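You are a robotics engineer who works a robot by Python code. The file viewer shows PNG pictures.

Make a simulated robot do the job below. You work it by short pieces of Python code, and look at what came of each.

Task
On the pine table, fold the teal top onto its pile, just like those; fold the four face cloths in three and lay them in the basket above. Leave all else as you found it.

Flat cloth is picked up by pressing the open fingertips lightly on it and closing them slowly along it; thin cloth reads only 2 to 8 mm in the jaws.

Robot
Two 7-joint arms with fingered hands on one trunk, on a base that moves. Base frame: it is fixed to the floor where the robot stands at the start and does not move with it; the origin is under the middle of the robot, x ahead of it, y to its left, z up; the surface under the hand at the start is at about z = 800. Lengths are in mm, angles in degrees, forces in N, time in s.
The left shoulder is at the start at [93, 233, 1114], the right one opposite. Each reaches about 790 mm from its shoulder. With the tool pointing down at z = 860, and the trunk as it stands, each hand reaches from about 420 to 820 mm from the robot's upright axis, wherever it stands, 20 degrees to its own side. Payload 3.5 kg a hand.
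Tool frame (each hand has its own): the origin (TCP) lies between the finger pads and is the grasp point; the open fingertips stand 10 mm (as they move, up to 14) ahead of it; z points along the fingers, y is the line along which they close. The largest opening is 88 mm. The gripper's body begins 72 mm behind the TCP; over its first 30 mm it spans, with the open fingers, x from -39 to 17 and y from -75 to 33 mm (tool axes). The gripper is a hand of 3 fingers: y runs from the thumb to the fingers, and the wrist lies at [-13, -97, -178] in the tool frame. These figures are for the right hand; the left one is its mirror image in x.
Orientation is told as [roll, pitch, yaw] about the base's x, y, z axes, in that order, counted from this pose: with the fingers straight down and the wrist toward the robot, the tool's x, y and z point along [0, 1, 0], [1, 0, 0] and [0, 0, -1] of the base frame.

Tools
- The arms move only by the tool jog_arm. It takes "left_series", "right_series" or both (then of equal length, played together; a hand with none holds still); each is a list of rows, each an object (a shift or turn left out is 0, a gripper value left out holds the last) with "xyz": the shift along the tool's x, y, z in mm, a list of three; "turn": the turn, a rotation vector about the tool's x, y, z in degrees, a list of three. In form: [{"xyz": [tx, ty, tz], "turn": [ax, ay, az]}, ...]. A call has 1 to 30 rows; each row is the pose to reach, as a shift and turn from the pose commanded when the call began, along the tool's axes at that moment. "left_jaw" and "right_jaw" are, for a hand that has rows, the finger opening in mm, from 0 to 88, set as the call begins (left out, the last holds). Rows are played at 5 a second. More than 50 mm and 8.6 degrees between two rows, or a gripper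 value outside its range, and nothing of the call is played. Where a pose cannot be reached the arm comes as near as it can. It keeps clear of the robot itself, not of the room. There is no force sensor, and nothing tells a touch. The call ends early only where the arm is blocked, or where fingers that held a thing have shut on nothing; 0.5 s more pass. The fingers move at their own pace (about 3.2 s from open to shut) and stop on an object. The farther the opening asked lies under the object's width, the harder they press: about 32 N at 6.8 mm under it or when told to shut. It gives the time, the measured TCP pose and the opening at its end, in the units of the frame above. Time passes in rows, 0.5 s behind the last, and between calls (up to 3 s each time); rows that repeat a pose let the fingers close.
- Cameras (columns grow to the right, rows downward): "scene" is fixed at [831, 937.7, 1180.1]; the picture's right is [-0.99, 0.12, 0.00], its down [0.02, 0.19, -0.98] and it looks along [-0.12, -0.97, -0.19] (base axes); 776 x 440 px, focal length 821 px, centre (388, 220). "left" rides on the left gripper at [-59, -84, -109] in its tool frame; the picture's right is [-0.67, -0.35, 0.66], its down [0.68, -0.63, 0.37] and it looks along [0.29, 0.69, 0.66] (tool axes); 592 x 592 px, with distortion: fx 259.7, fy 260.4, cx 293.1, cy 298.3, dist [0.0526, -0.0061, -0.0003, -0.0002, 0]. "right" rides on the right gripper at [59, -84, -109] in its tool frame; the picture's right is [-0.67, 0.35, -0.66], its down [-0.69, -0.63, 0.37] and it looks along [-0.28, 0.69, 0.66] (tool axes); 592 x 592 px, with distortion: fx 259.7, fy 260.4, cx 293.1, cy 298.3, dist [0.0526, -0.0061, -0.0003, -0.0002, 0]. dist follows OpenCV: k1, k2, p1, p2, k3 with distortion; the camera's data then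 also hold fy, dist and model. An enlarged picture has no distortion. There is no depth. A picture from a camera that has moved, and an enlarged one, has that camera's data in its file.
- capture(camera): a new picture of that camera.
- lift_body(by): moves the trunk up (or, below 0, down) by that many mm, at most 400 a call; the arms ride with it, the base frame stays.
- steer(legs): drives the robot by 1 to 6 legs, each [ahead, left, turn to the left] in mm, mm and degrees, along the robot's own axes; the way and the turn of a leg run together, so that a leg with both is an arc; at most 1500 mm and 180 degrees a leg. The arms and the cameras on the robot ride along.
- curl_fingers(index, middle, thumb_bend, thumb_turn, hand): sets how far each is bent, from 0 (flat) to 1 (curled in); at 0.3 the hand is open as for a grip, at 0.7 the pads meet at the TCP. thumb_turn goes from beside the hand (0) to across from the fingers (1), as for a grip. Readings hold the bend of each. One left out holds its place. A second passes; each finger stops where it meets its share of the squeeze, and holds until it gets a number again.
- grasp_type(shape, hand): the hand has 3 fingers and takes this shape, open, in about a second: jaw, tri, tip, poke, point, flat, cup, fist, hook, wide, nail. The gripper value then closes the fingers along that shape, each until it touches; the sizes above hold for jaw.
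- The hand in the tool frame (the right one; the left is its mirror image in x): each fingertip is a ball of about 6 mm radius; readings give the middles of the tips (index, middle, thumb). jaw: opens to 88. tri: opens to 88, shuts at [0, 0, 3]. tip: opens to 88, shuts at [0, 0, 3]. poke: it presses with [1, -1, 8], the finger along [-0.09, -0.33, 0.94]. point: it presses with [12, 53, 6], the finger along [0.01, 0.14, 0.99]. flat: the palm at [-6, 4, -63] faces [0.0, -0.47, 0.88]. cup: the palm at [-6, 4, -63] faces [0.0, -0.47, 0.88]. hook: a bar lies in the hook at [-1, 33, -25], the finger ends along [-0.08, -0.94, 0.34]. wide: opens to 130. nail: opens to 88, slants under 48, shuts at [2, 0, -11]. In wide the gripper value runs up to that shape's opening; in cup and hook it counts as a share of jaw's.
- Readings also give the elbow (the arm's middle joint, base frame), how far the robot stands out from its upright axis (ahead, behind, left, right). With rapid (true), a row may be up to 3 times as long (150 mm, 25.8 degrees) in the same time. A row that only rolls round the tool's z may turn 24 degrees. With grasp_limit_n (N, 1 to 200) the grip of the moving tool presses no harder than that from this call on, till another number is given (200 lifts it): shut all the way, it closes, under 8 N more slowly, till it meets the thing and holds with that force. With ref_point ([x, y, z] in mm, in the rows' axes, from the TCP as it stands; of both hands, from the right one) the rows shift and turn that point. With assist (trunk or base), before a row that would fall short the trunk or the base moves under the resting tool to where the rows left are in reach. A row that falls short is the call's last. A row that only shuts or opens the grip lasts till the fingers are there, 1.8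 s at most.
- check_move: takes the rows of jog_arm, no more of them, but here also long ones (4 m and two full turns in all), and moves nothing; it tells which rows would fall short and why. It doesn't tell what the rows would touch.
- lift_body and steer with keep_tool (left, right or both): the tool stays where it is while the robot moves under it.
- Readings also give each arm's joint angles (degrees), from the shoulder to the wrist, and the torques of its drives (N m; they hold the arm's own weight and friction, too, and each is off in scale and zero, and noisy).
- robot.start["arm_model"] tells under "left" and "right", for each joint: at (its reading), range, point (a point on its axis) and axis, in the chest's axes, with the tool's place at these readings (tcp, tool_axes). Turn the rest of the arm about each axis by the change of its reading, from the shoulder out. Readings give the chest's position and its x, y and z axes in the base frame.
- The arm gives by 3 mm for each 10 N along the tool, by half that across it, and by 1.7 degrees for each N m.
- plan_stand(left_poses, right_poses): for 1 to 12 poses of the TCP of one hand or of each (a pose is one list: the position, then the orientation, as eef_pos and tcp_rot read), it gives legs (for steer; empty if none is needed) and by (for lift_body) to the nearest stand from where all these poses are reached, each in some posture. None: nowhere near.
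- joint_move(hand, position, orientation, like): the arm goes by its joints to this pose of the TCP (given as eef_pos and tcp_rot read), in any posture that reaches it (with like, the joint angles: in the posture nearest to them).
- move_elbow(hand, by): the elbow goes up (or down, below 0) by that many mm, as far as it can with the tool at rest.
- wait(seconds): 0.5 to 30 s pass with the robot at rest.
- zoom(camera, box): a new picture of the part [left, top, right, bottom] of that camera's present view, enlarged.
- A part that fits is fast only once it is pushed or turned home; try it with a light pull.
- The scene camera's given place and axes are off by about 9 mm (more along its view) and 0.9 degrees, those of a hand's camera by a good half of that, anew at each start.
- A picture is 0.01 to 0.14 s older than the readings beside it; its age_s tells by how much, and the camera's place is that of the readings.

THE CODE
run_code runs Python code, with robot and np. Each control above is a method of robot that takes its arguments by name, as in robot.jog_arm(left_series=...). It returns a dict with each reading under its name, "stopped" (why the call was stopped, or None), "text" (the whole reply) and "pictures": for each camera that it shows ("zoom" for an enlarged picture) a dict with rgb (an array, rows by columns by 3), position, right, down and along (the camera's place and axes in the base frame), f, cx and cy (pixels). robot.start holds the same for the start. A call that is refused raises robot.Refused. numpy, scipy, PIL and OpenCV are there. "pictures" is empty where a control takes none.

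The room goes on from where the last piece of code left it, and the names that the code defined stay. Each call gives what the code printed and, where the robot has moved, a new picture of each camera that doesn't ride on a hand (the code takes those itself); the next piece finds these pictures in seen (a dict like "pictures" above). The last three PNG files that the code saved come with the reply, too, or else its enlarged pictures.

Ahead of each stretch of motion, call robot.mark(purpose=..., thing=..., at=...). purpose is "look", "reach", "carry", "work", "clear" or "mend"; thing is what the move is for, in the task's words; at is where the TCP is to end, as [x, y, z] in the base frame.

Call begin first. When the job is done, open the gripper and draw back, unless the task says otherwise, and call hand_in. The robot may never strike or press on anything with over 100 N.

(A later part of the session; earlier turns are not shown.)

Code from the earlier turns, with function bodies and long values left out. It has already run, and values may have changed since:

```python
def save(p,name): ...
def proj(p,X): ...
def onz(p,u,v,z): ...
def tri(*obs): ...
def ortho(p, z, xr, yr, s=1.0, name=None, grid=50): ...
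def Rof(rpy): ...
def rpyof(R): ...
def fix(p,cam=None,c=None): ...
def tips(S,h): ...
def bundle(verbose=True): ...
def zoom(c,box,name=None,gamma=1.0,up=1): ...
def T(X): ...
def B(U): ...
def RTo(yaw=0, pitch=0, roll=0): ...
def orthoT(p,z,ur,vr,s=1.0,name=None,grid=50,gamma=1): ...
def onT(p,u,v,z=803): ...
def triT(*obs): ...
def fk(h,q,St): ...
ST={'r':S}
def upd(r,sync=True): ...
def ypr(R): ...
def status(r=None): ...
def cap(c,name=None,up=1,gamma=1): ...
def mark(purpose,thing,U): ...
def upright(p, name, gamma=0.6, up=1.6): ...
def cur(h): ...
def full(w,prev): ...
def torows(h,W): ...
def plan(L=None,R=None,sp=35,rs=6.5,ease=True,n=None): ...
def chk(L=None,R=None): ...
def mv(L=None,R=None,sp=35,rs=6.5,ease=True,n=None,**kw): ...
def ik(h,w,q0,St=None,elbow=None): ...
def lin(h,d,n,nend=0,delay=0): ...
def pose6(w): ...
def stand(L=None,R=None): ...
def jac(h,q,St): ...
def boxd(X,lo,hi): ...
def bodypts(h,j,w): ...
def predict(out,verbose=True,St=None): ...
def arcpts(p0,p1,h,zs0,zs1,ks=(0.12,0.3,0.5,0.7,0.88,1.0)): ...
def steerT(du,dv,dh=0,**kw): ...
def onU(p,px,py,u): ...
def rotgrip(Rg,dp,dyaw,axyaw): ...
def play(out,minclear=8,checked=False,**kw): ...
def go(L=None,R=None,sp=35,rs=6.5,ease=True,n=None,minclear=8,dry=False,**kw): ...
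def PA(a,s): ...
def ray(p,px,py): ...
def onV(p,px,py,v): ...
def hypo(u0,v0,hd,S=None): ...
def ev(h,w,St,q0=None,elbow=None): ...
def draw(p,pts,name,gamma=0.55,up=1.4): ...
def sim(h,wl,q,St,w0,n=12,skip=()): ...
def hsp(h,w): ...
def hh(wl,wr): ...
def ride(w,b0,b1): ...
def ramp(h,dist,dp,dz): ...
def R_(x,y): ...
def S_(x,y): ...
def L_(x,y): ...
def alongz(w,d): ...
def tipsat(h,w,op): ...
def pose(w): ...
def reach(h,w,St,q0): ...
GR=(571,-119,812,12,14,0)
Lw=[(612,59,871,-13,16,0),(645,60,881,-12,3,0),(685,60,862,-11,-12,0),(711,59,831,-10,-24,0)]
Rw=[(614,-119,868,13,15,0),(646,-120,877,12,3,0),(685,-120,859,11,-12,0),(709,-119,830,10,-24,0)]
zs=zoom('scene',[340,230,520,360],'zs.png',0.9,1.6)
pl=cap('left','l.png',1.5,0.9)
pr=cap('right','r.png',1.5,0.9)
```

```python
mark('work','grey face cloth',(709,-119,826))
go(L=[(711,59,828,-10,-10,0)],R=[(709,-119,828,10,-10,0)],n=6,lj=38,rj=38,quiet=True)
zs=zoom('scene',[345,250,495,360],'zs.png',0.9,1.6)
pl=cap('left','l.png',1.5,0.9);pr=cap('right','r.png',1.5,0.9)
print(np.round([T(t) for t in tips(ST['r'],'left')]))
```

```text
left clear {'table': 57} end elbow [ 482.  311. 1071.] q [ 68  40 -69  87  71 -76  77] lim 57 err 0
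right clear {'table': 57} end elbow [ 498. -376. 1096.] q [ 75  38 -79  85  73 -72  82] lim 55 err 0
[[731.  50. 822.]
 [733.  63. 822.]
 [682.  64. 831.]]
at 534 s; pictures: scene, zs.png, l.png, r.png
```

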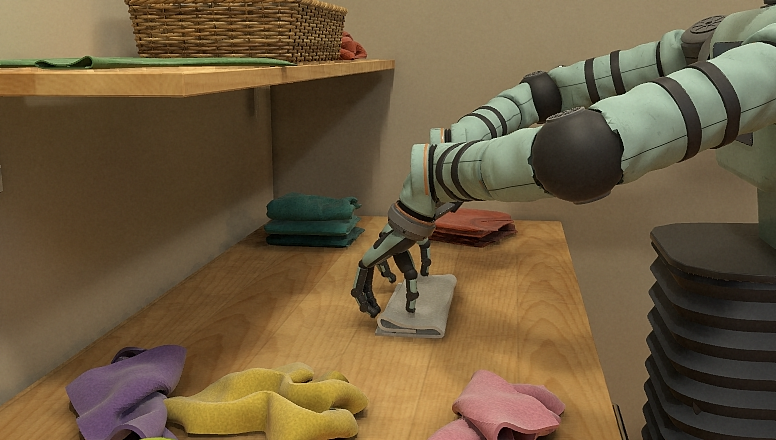

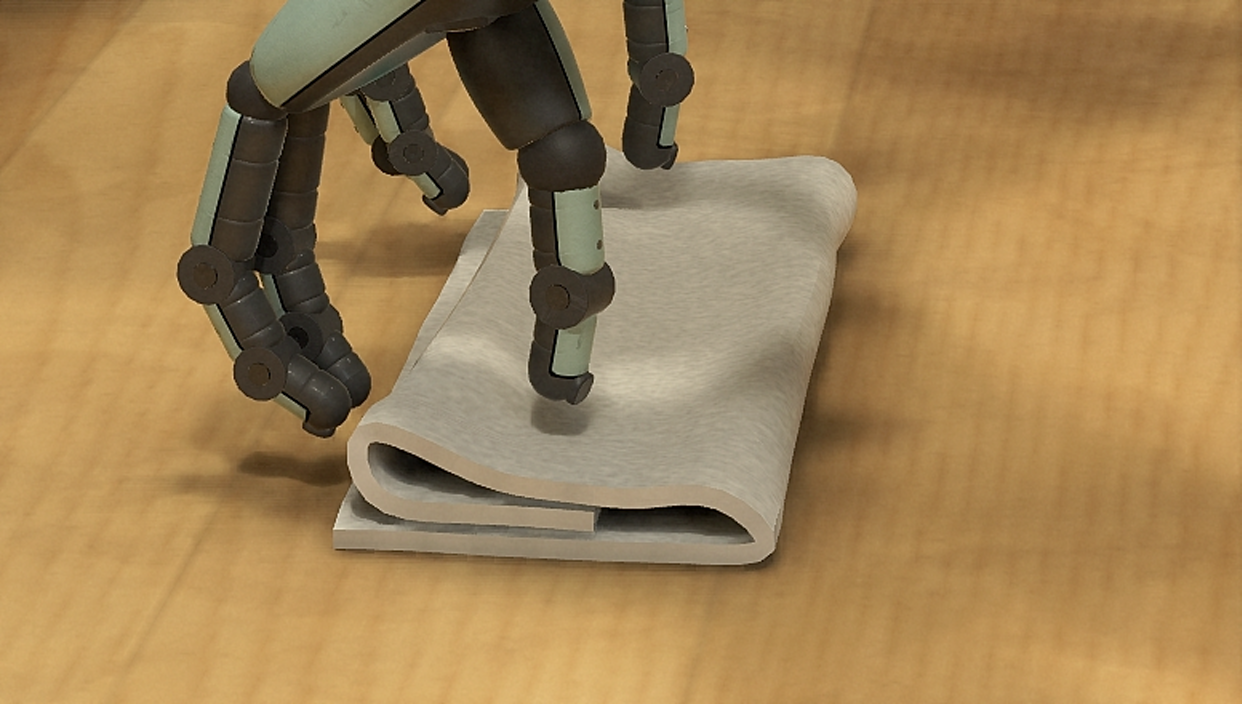

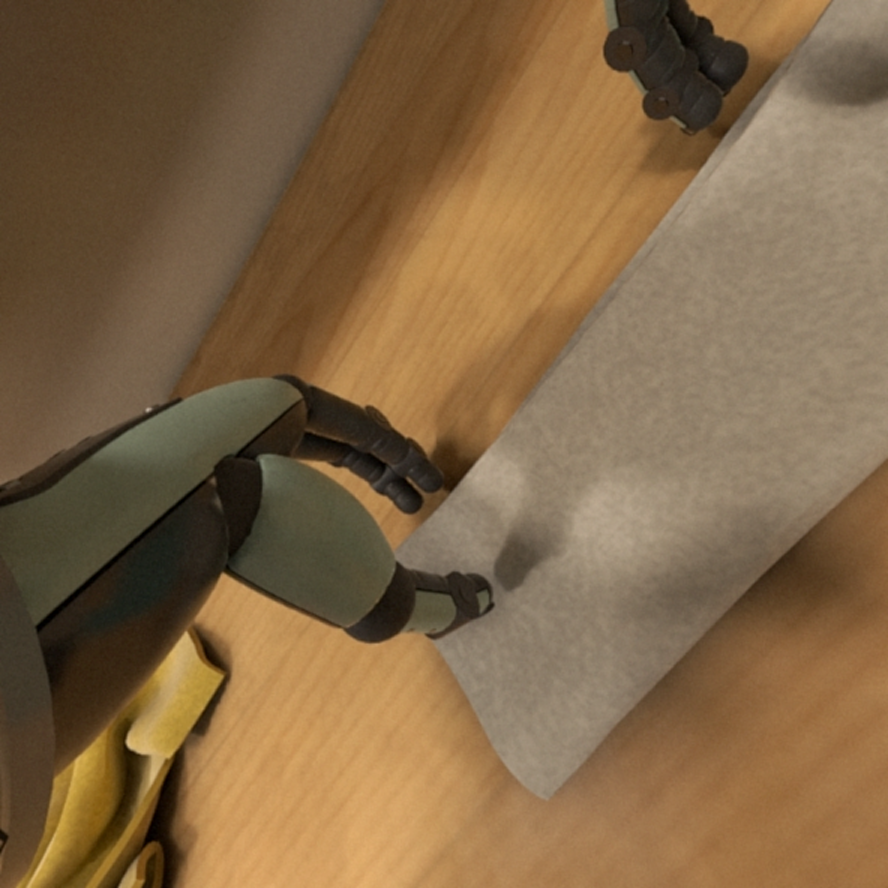

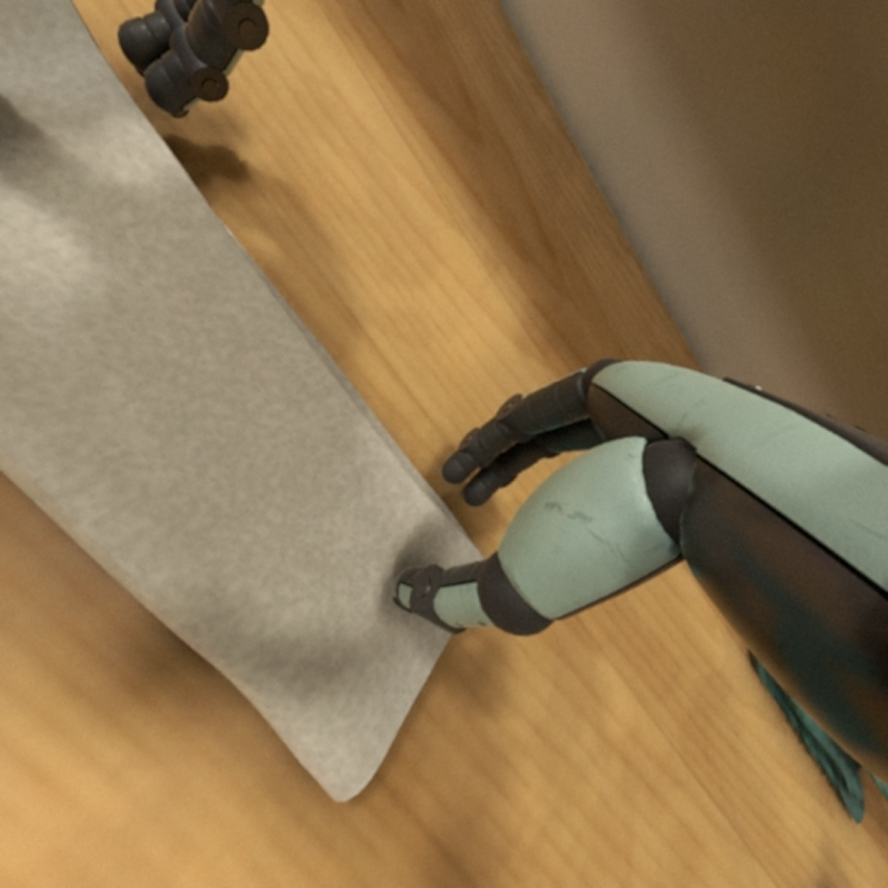

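```python
print(onV(zs,347/1.6,462/1.6,92),onV(zs,385/1.6,425/1.6,92),onV(zs,598/1.6,515/1.6,92),onV(zs,778/1.6,530/1.6,92),onV(zs,540/1.6,486/1.6,92))
go(L=[(711,59,816.5,-10,-8,0)],R=[(708,-119,817,10,-8,0)],sp=6,quiet=True)
play({'left':lin('left',[1,0,0,0,0],7,2),'right':lin('right',[1,0,0,0,0],7,2)},lj=0,rj=0,lim=18,quiet=True)
mark('carry','grey face cloth',(925,-205,1200))
go(L=[(696,60,862,-11,2,0)],R=[(696,-120,862,11,2,0)],sp=14)
zs=zoom('scene',[345,230,495,360],'zs.png',0.9,1.6)
pl=cap('left','l.png',1.5,0.9);pr=cap('right','r.png',1.5,0.9)
```

```text
[721.9  92.  818. ] [713.7  92.  826.6] [668.5  92.  809.2] [630.7  92.  808. ] [680.8  92.  814.9]
left clear {'table': 56} end elbow [ 479.  312. 1066.] q [ 67  40 -71  87  66 -74  79] lim 57 err 0
right clear {'table': 56} end elbow [ 494. -378. 1088.] q [ 73  38 -79  86  68 -70  84] lim 58 err 0
left clear {'table': 67} end elbow [ 465.  344. 1077.] q [ 65  47 -69 102  57 -76  88] lim 41 err 0
right clear {'table': 67} end elbow [ 485. -408. 1101.] q [ 73  44 -78 100  57 -74  95] lim 43 err 0
t 540.1 stopped None base [153.3 -43.1] 0.0 chest [ 165.1  -43.9 1166.5] bow 7.0 travel [-243.0, 211.0] out [580.0, 250.0, 450.0, 430.0]
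  left [693.5  59.9 863.7] [-11.    2.   -0.2] w 0.0 elbow [ 463.3  346.6 1078. ] q [ 65  47 -68 104  57 -78  89]
  right [ 695.  -118.7  863.8] [10.9  2.3  0.2] w 0.0 elbow [ 484.5 -410.3 1104. ] q [ 73  44 -78 102  57 -75  97]
at 540 s; pictures: scene, zs.png, l.png, r.png
```

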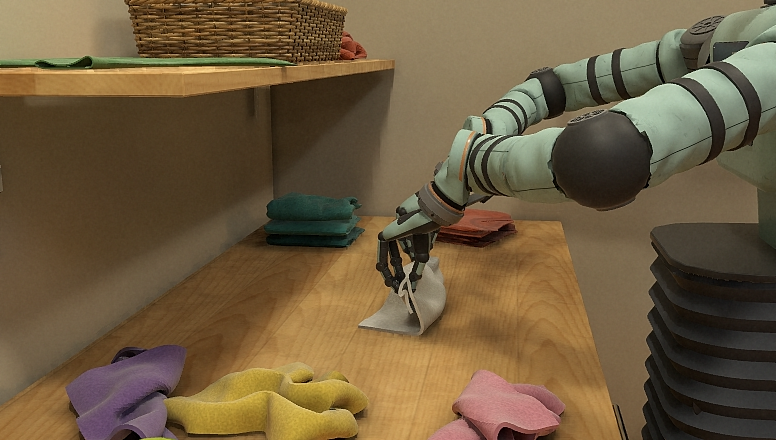

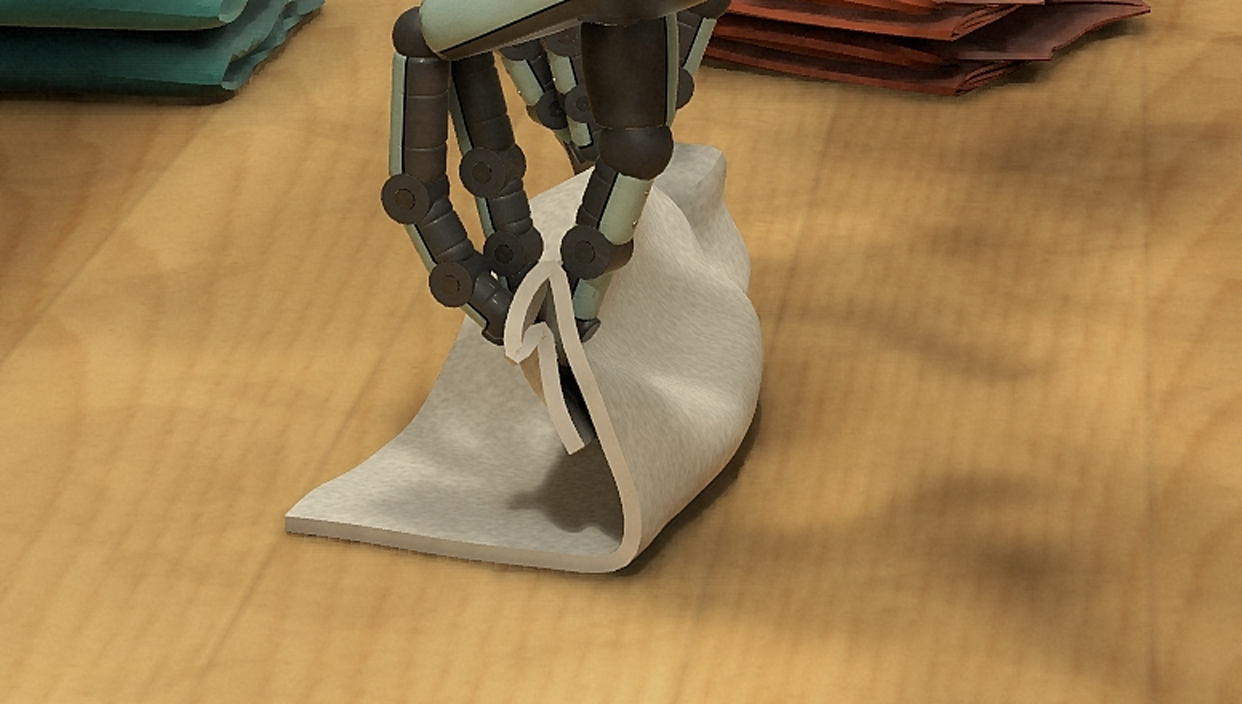

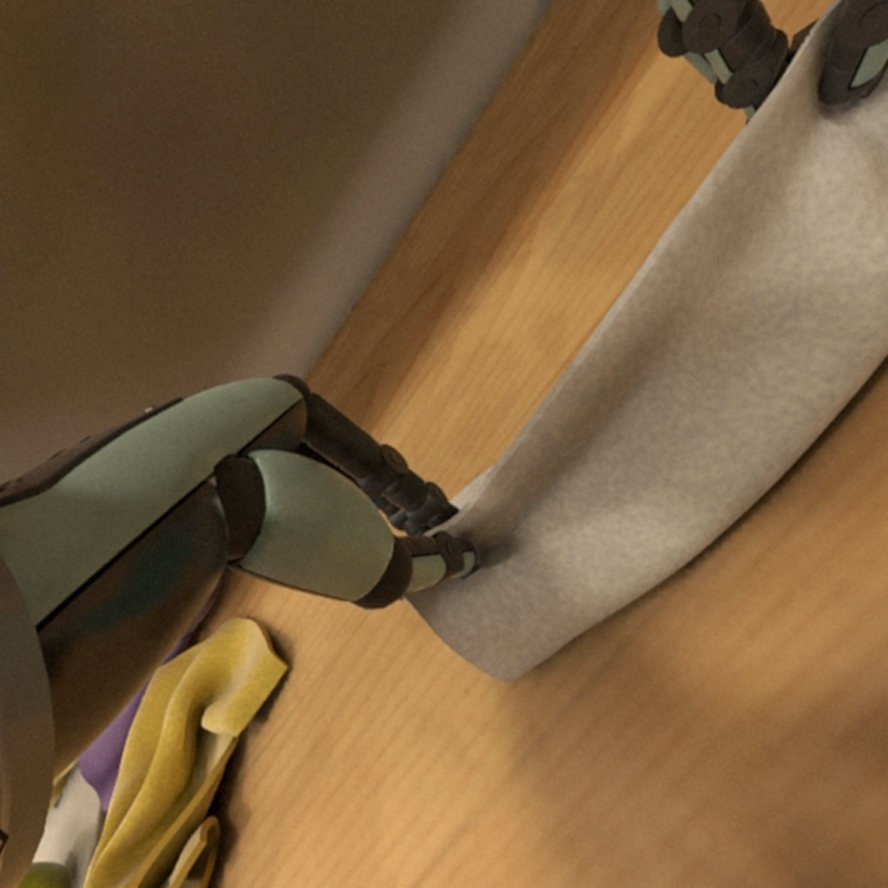

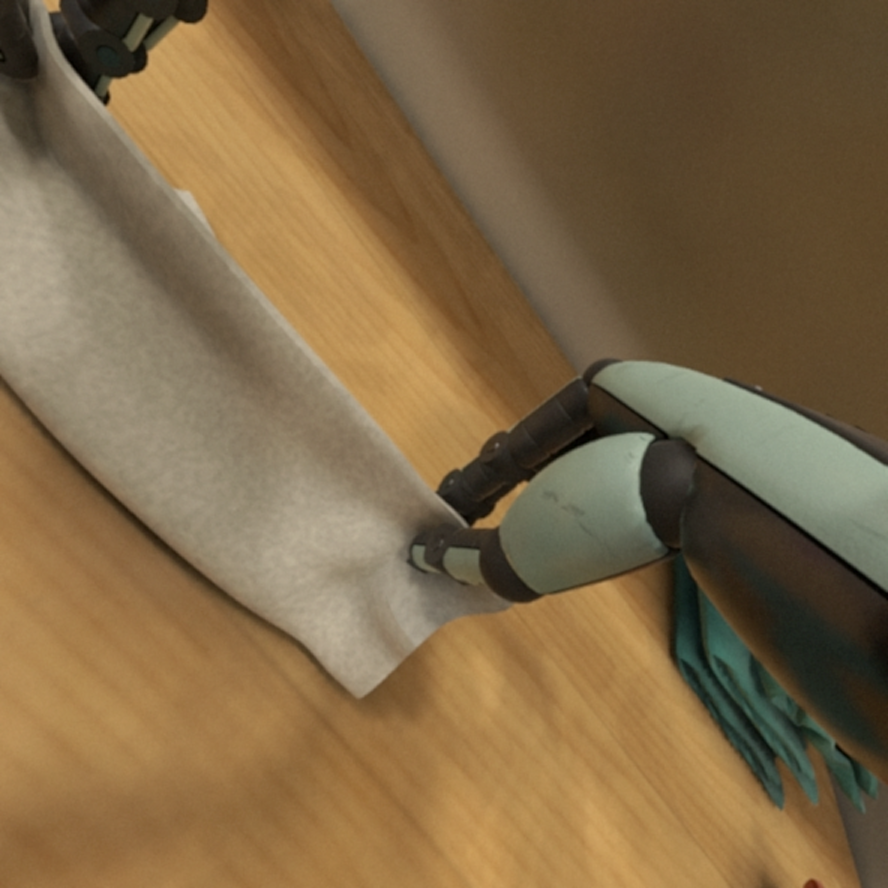

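```python
mark('mend','grey face cloth',(711,59,826))
go(L=[(703,60,845,-10,-6,0),(712,60,826,-10,-14,0)],R=[(703,-120,845,10,-4,0),(710,-120,824,10,-10,0)],sp=12,quiet=True)
go(L=[(711,60,827,-10,-10,0)],n=7,lj=42,quiet=True)
zs=zoom('scene',[345,250,495,360],'zs.png',0.9,1.6)
pl=cap('left','l.png',1.5,0.9);pr=cap('right','r.png',1.5,0.9)
```

```text
left clear {'table': 60} end elbow [ 488.  302. 1077.] q [ 70  39 -70  82  77 -77  74] lim 45 err 0
right clear {'table': 62} end elbow [ 498. -375. 1096.] q [ 75  38 -80  84  72 -71  82] lim 46 err 0
left clear {'table': 61} end elbow [ 482.  311. 1072.] q [ 68  40 -70  86  71 -76  77] lim 57 err 0
at 543 s; pictures: scene, zs.png, l.png, r.png
```

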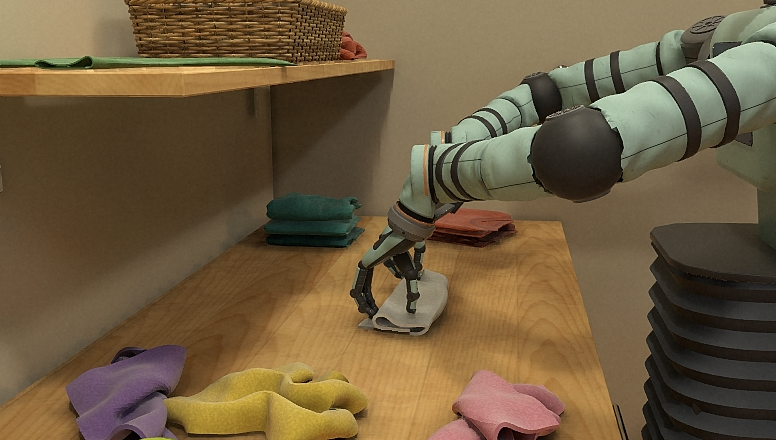

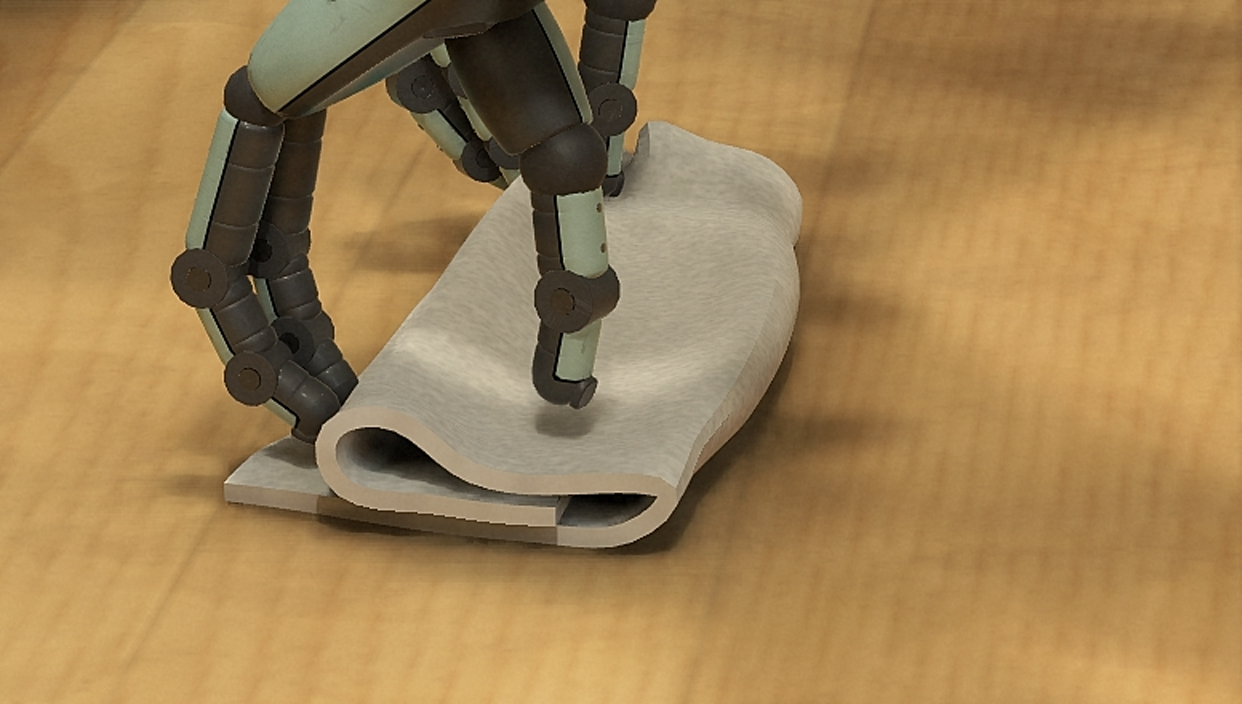

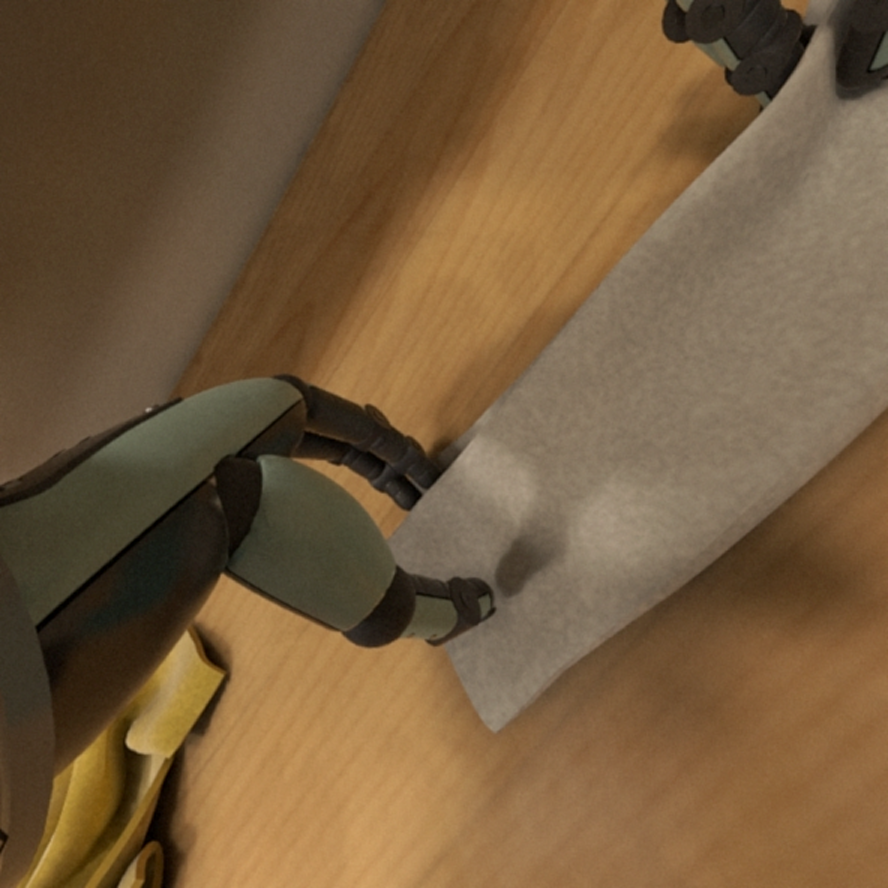

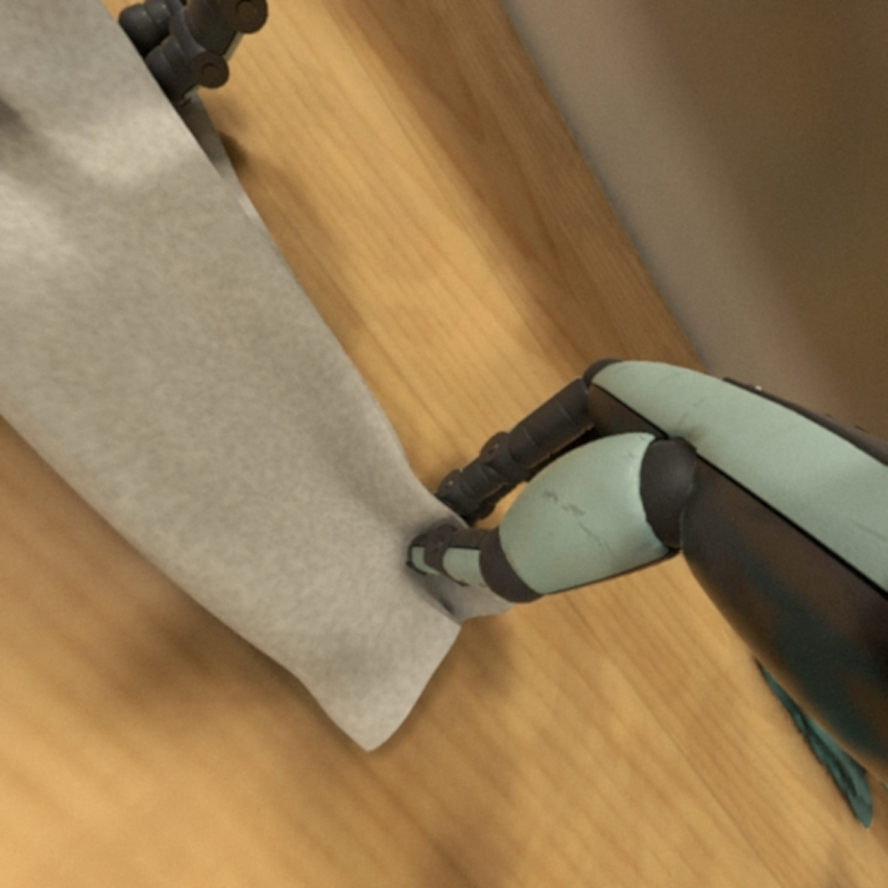

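```python
go(L=[(713,62,813.5,-8,-10,0)],sp=6,lj=40,quiet=True)
play({'left':lin('left',[-2,0,-3.5,0,0],7,3)},lj=0,lim=18,quiet=True)
mark('carry','grey face cloth',(925,-205,1200))
go(L=[(705,62,850,-10,0,0),(700,62,900,-12,10,0)],R=[(705,-120,852,11,0,0),(700,-120,900,12,10,0)],sp=16)
zs=zoom('scene',[345,200,495,340],'zs.png',0.9,1.6)
pl=cap('left','l.png',1.5,0.9);pr=cap('right','r.png',1.5,0.9)
```

```text
left clear {'table': 51} end elbow [ 482.  308. 1069.] q [ 68  39 -71  85  69 -74  79] lim 58 err 0
left clear {'table': 59} end elbow [ 459.  360. 1088.] q [ 65  51 -67 109  50 -76  92] lim 34 err 0
right clear {'table': 70} end elbow [ 480. -423. 1111.] q [ 73  48 -76 107  50 -76  99] lim 36 err 0
t 550.3 stopped None base [153.3 -43.1] 0.0 chest [ 165.1  -44.  1166.4] bow 7.1 travel [-243.0, 211.0] out [580.0, 250.0, 470.0, 440.0]
  left [697.8  62.3 901.2] [-12.2   9.8   0.2] w 0.0 elbow [ 457.2  361.5 1088. ] q [ 65  51 -66 111  51 -78  92]
  right [ 699.2 -119.6  901.8] [11.7  9.9  0.4] w 0.0 elbow [ 480.1 -425.  1114. ] q [ 74  48 -76 108  51 -77 100]
at 551 s; pictures: scene, zs.png, l.png, r.png
```

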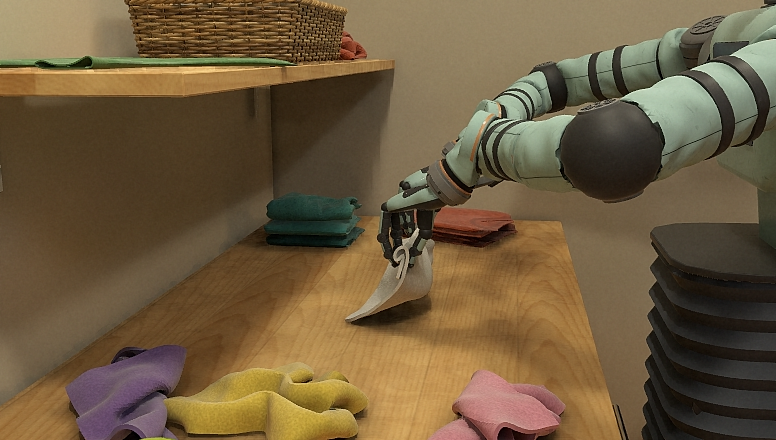

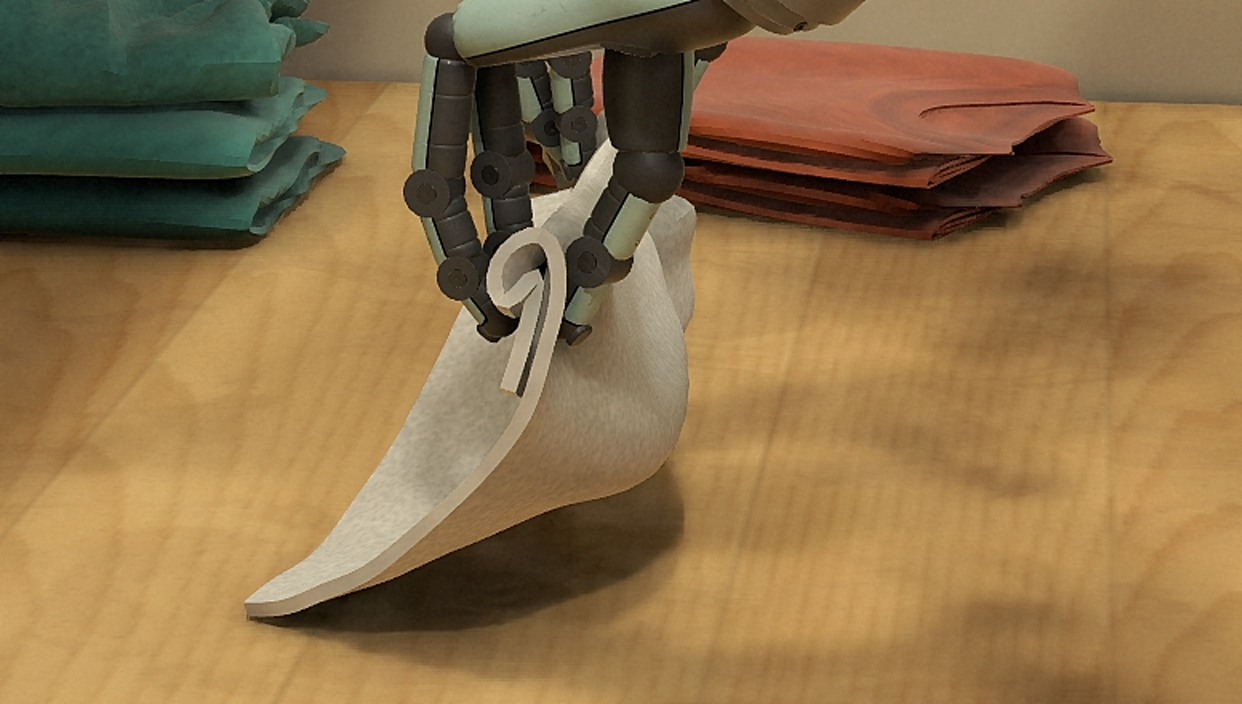

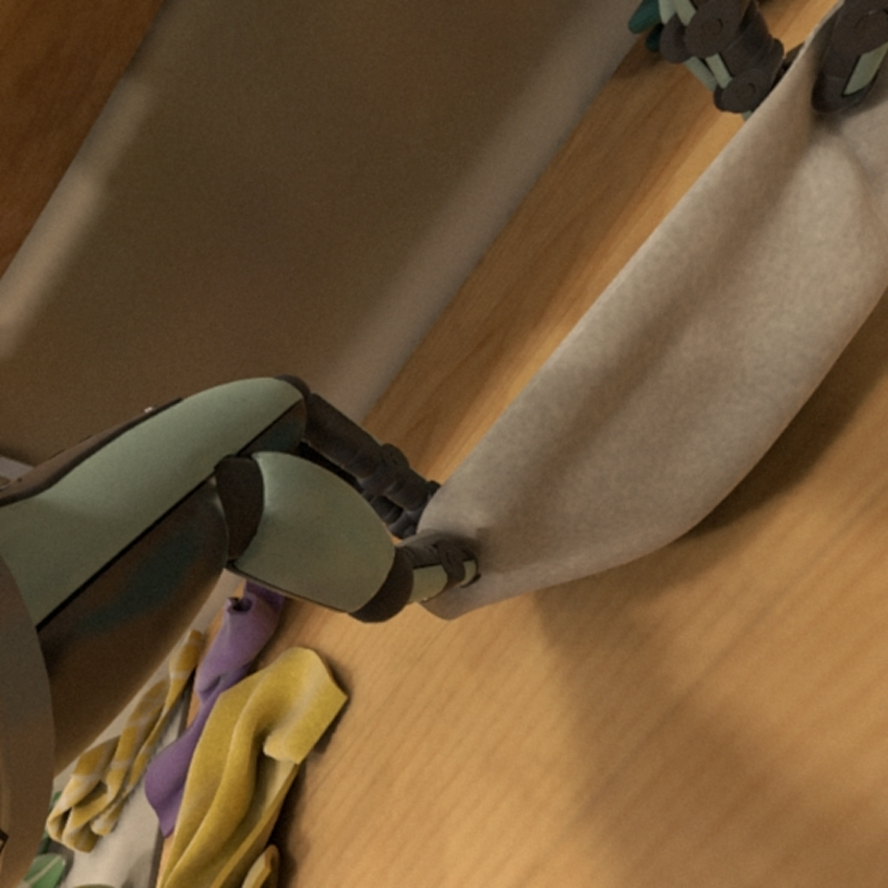

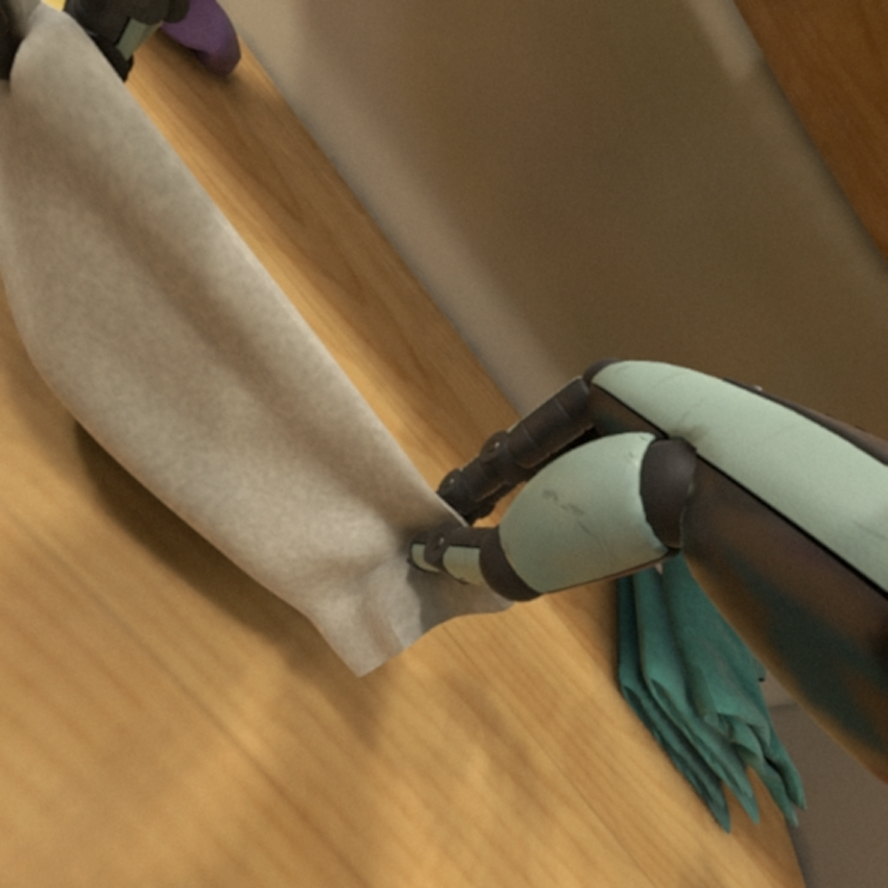

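```python
mark('mend','grey face cloth',(692,-120,826))
Lw=[(645,62,893,-12,14,0),(598,62,880,-12,14,0),(612,62,862,-12,5,0),(655,62,847,-11,-6,0),(690,62,828,-10,-14,0)]
Rw=[(660,-120,897,12,14,0),(625,-120,885,12,12,0),(632,-120,864,12,4,0),(662,-120,846,11,-6,0),(692,-120,826,10,-14,0)]
go(L=Lw,R=Rw,sp=16,quiet=True)
go(L=[(692,61,834,-10,-8,0)],R=[(694,-120,834,10,-8,0)],n=9,lj=60,rj=60,quiet=True)
zs=zoom('scene',[360,250,510,360],'zs.png',0.9,1.6)
pl=cap('left','l.png',1.5,0.9);pr=cap('right','r.png',1.5,0.9)
```

```text
left clear {'table': 62} end elbow [ 480.  316. 1074.] q [ 68  41 -69  89  76 -80  79] lim 13 err 0
right clear {'table': 60} end elbow [ 497. -377. 1097.] q [ 75  38 -79  86  77 -75  82] lim 20 err 0
left clear {'table': 63} end elbow [ 474.  326. 1071.] q [ 66  43 -69  94  68 -78  83] lim 49 err 0
right clear {'table': 61} end elbow [ 493. -389. 1096.] q [ 74  40 -78  91  69 -74  88] lim 52 err 0
at 557 s; pictures: scene, zs.png, l.png, r.png
```

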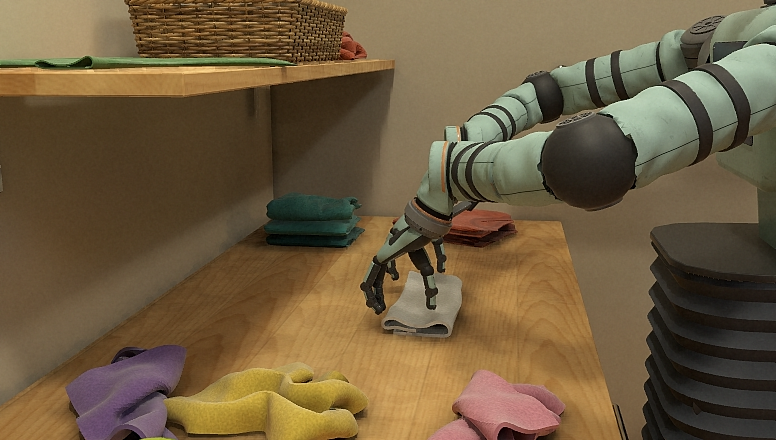

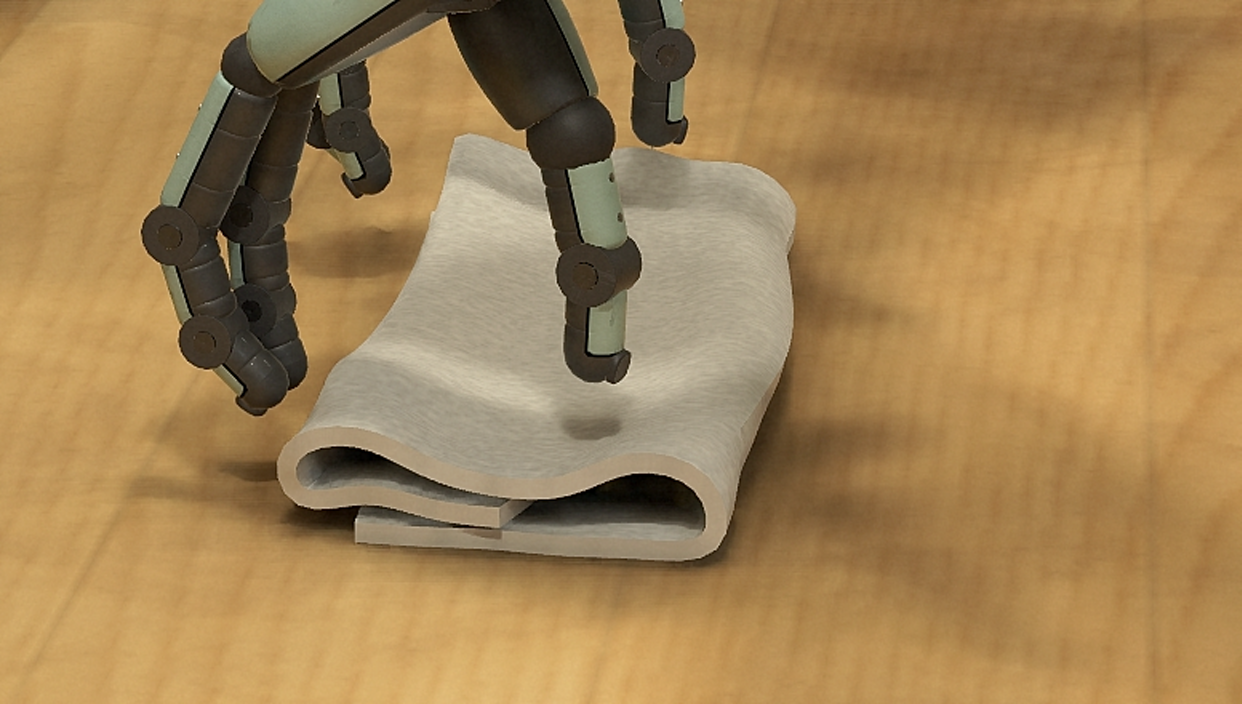

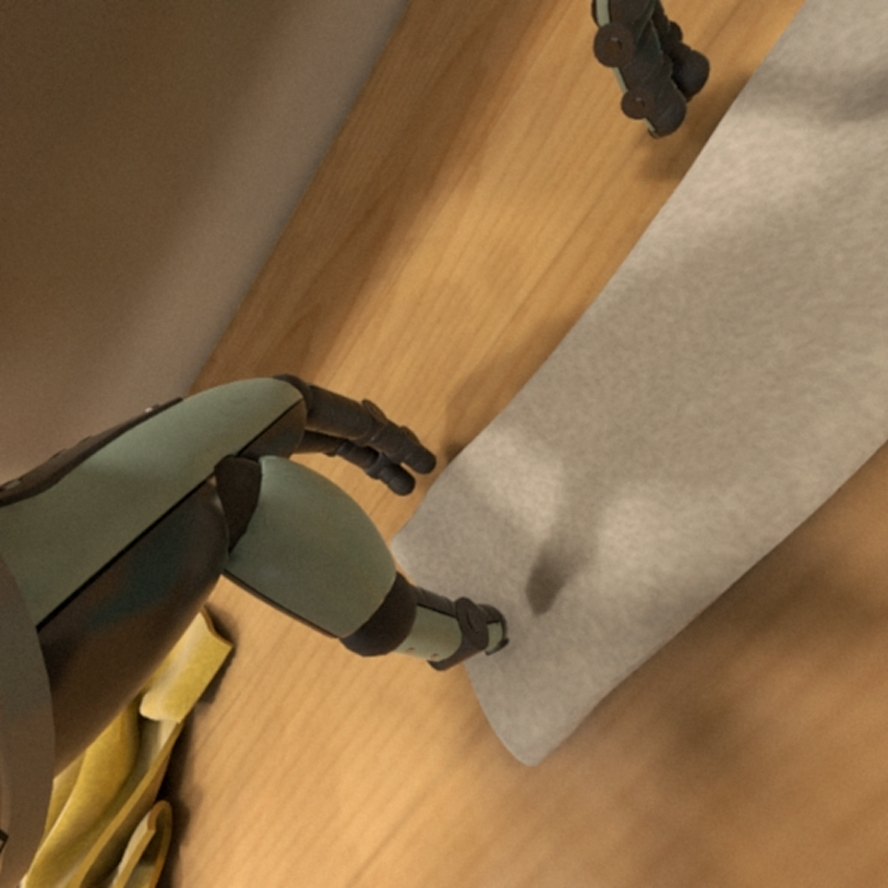

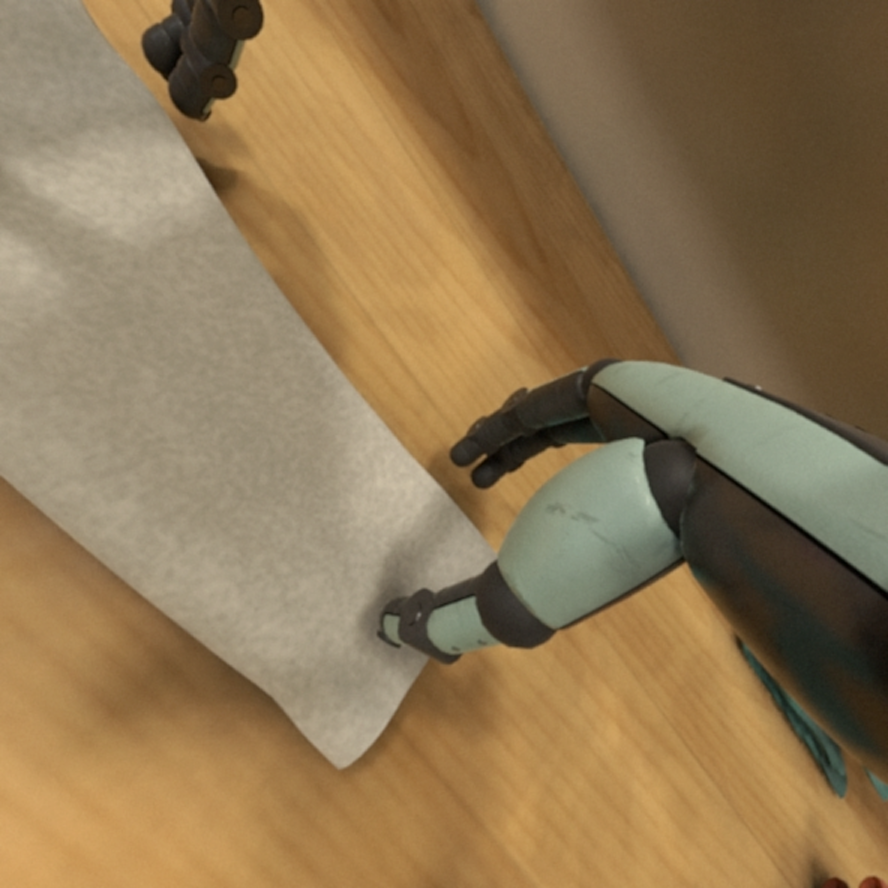

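```python
for nm,px,v in (('crease1 L',(277,468),90),('top',(335,427),90),('flap edge',(500,512),90),('3 edge',(356,520),92),('crease2',(728,510),92),('valley',(530,478),90)):
    print(nm,onV(zs,px[0]/1.6,px[1]/1.6,v))
for px,v in (((325,385),60),((375,345),60),((385,315),10),((415,265),-50),((432,215),-110),((445,185),-120),((456,138),-152),((650,148),-152),((795,210),-150)):
    print(px,onV(zs,px[0]/1.6,px[1]/1.6,v))
orthoT(pr,820,(580,760),(-190,120),3.5,'o2.png',gamma=1.3)
orthoT(pl,820,(580,760),(-190,120),3.5,'o1.png',gamma=1.3)
z3=zoom('scene',[395,262,475,312],'z3.png',1.2,1.5)
```

```text
crease1 L [716.6  90.  816.3]
top [704.2  90.  826. ]
flap edge [669.2  90.  809.1]
3 edge [699.4  92.  806.4]
crease2 [621.1  92.  812.9]
valley [662.9  90.  816.9]
(325, 385) [710.9  60.  825.3]
(375, 345) [700.   60.  834.9]
(385, 315) [704.6  10.  826.1]
(415, 265) [705.7 -50.  820. ]
(432, 215) [ 709.4 -110.   815. ]
(445, 185) [ 707.4 -120.   820.1]
(456, 138) [ 708.7 -152.   823.5]
(650, 148) [ 659.1 -152.   823. ]
(795, 210) [ 621.8 -150.   808.9]
at 557 s; pictures: o2.png, o1.png, z3.png
```

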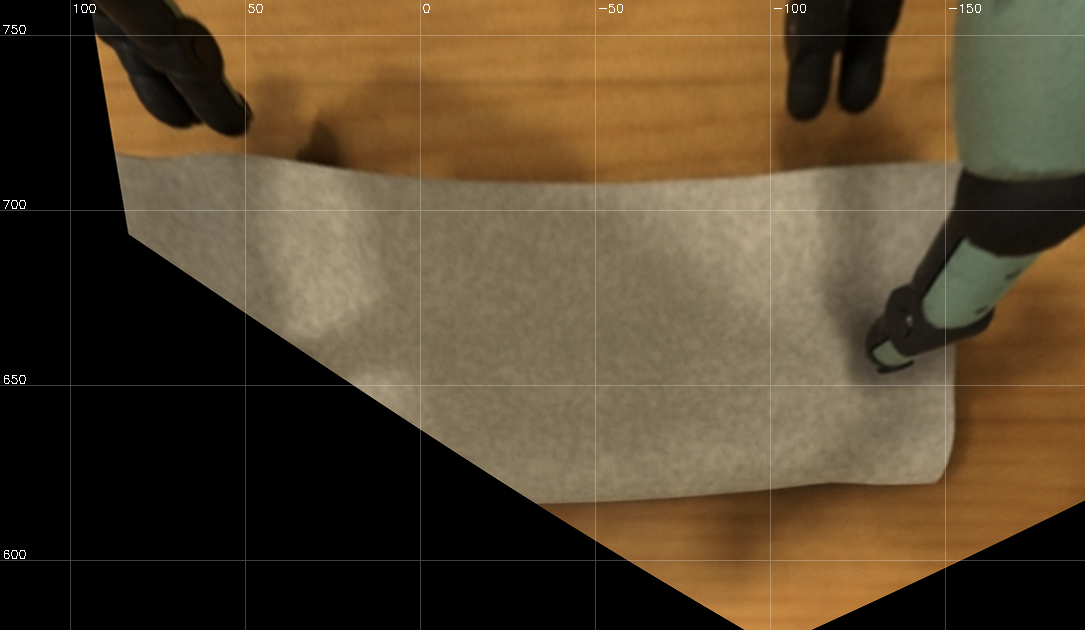

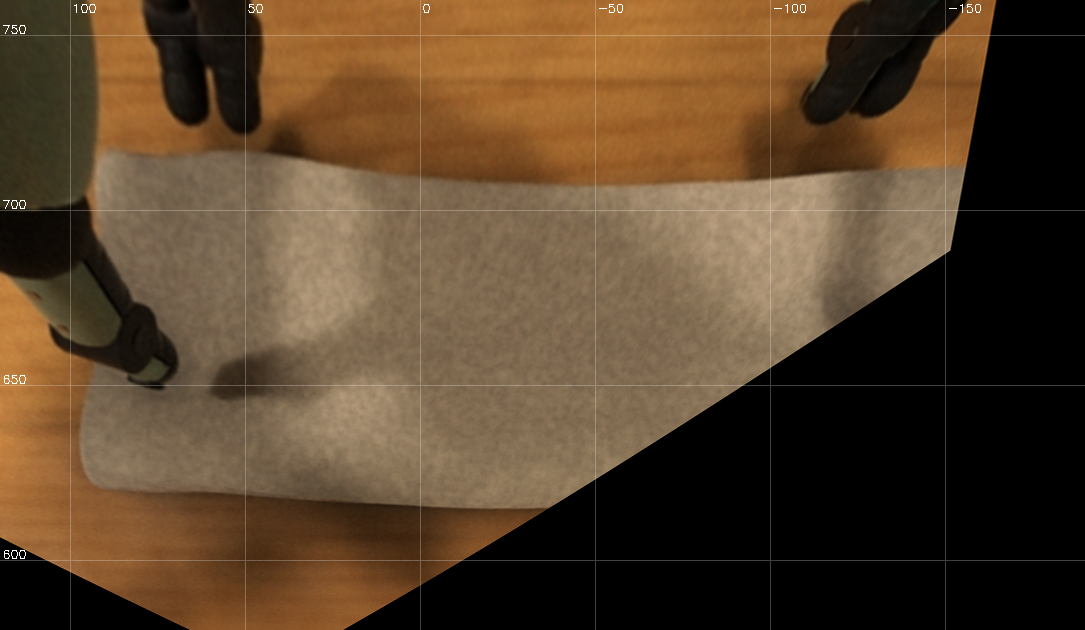

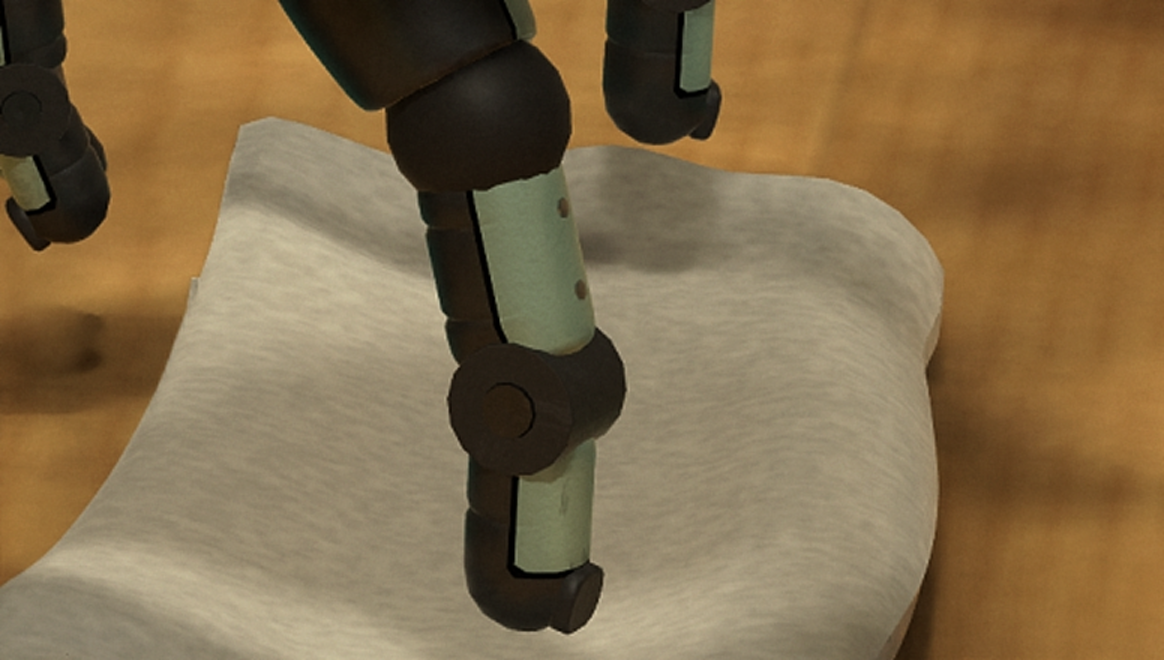

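```python
mark('reach','grey face cloth',(686,-120,821))
go(L=[(692,61,832,-8,3,0),(692.5,61,822,-8,7,0)],R=[(688,-120,832,8,2,0),(686,-120,821,8,5,0)],sp=5,rs=4,lj=43,rj=43,quiet=True)
play({'left':lin('left',[14,-2,-3,0,-3],8,2),'right':lin('right',[14,2,-3,0,-2],8,2)},lj=0,rj=0,lim=18,quiet=True)
mark('carry','grey face cloth',(925,-205,1200))
go(L=[(696,60,850,-10,4,0),(680,61,890,-12,8,0)],R=[(692,-119,850,10,4,0),(680,-120,890,12,8,0)],sp=16)
zs=zoom('scene',[360,210,510,350],'zs.png',0.9,1.6)
pl=cap('left','l.png',1.5,0.9);pr=cap('right','r.png',1.5,0.9)
```

```text
left clear {'table': 70, 'pink': 102} end elbow [ 451.  342. 1042.] q [ 58  44 -69 102  42 -75  95] lim 42 err 0
right clear {'table': 68} end elbow [ 476. -405. 1070.] q [ 67  42 -79 100  46 -75 103] lim 43 err 0
left clear {'table': 75, 'pink': 115} end elbow [ 454.  362. 1081.] q [ 63  50 -67 112  51 -79  94] lim 32 err 0
right clear {'table': 74} end elbow [ 477. -425. 1109.] q [ 72  48 -77 110  51 -78 101] lim 34 err 0
t 562.6 stopped None base [153.3 -43.1] 0.0 chest [ 165.   -44.  1165.9] bow 7.1 travel [-243.0, 211.0] out [560.0, 250.0, 470.0, 440.0]
  left [677.3  61.  891.2] [-12.    7.8  -0.1] w 0.0 elbow [ 452.3  364.3 1080. ] q [ 63  51 -66 114  52 -81  94]
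  right [ 679.1 -119.4  891.8] [11.9  8.2  0. ] w 0.0 elbow [ 478.8 -427.4 1111. ] q [ 73  48 -77 111  52 -79 103]
at 563 s; pictures: scene, zs.png, l.png, r.png
```

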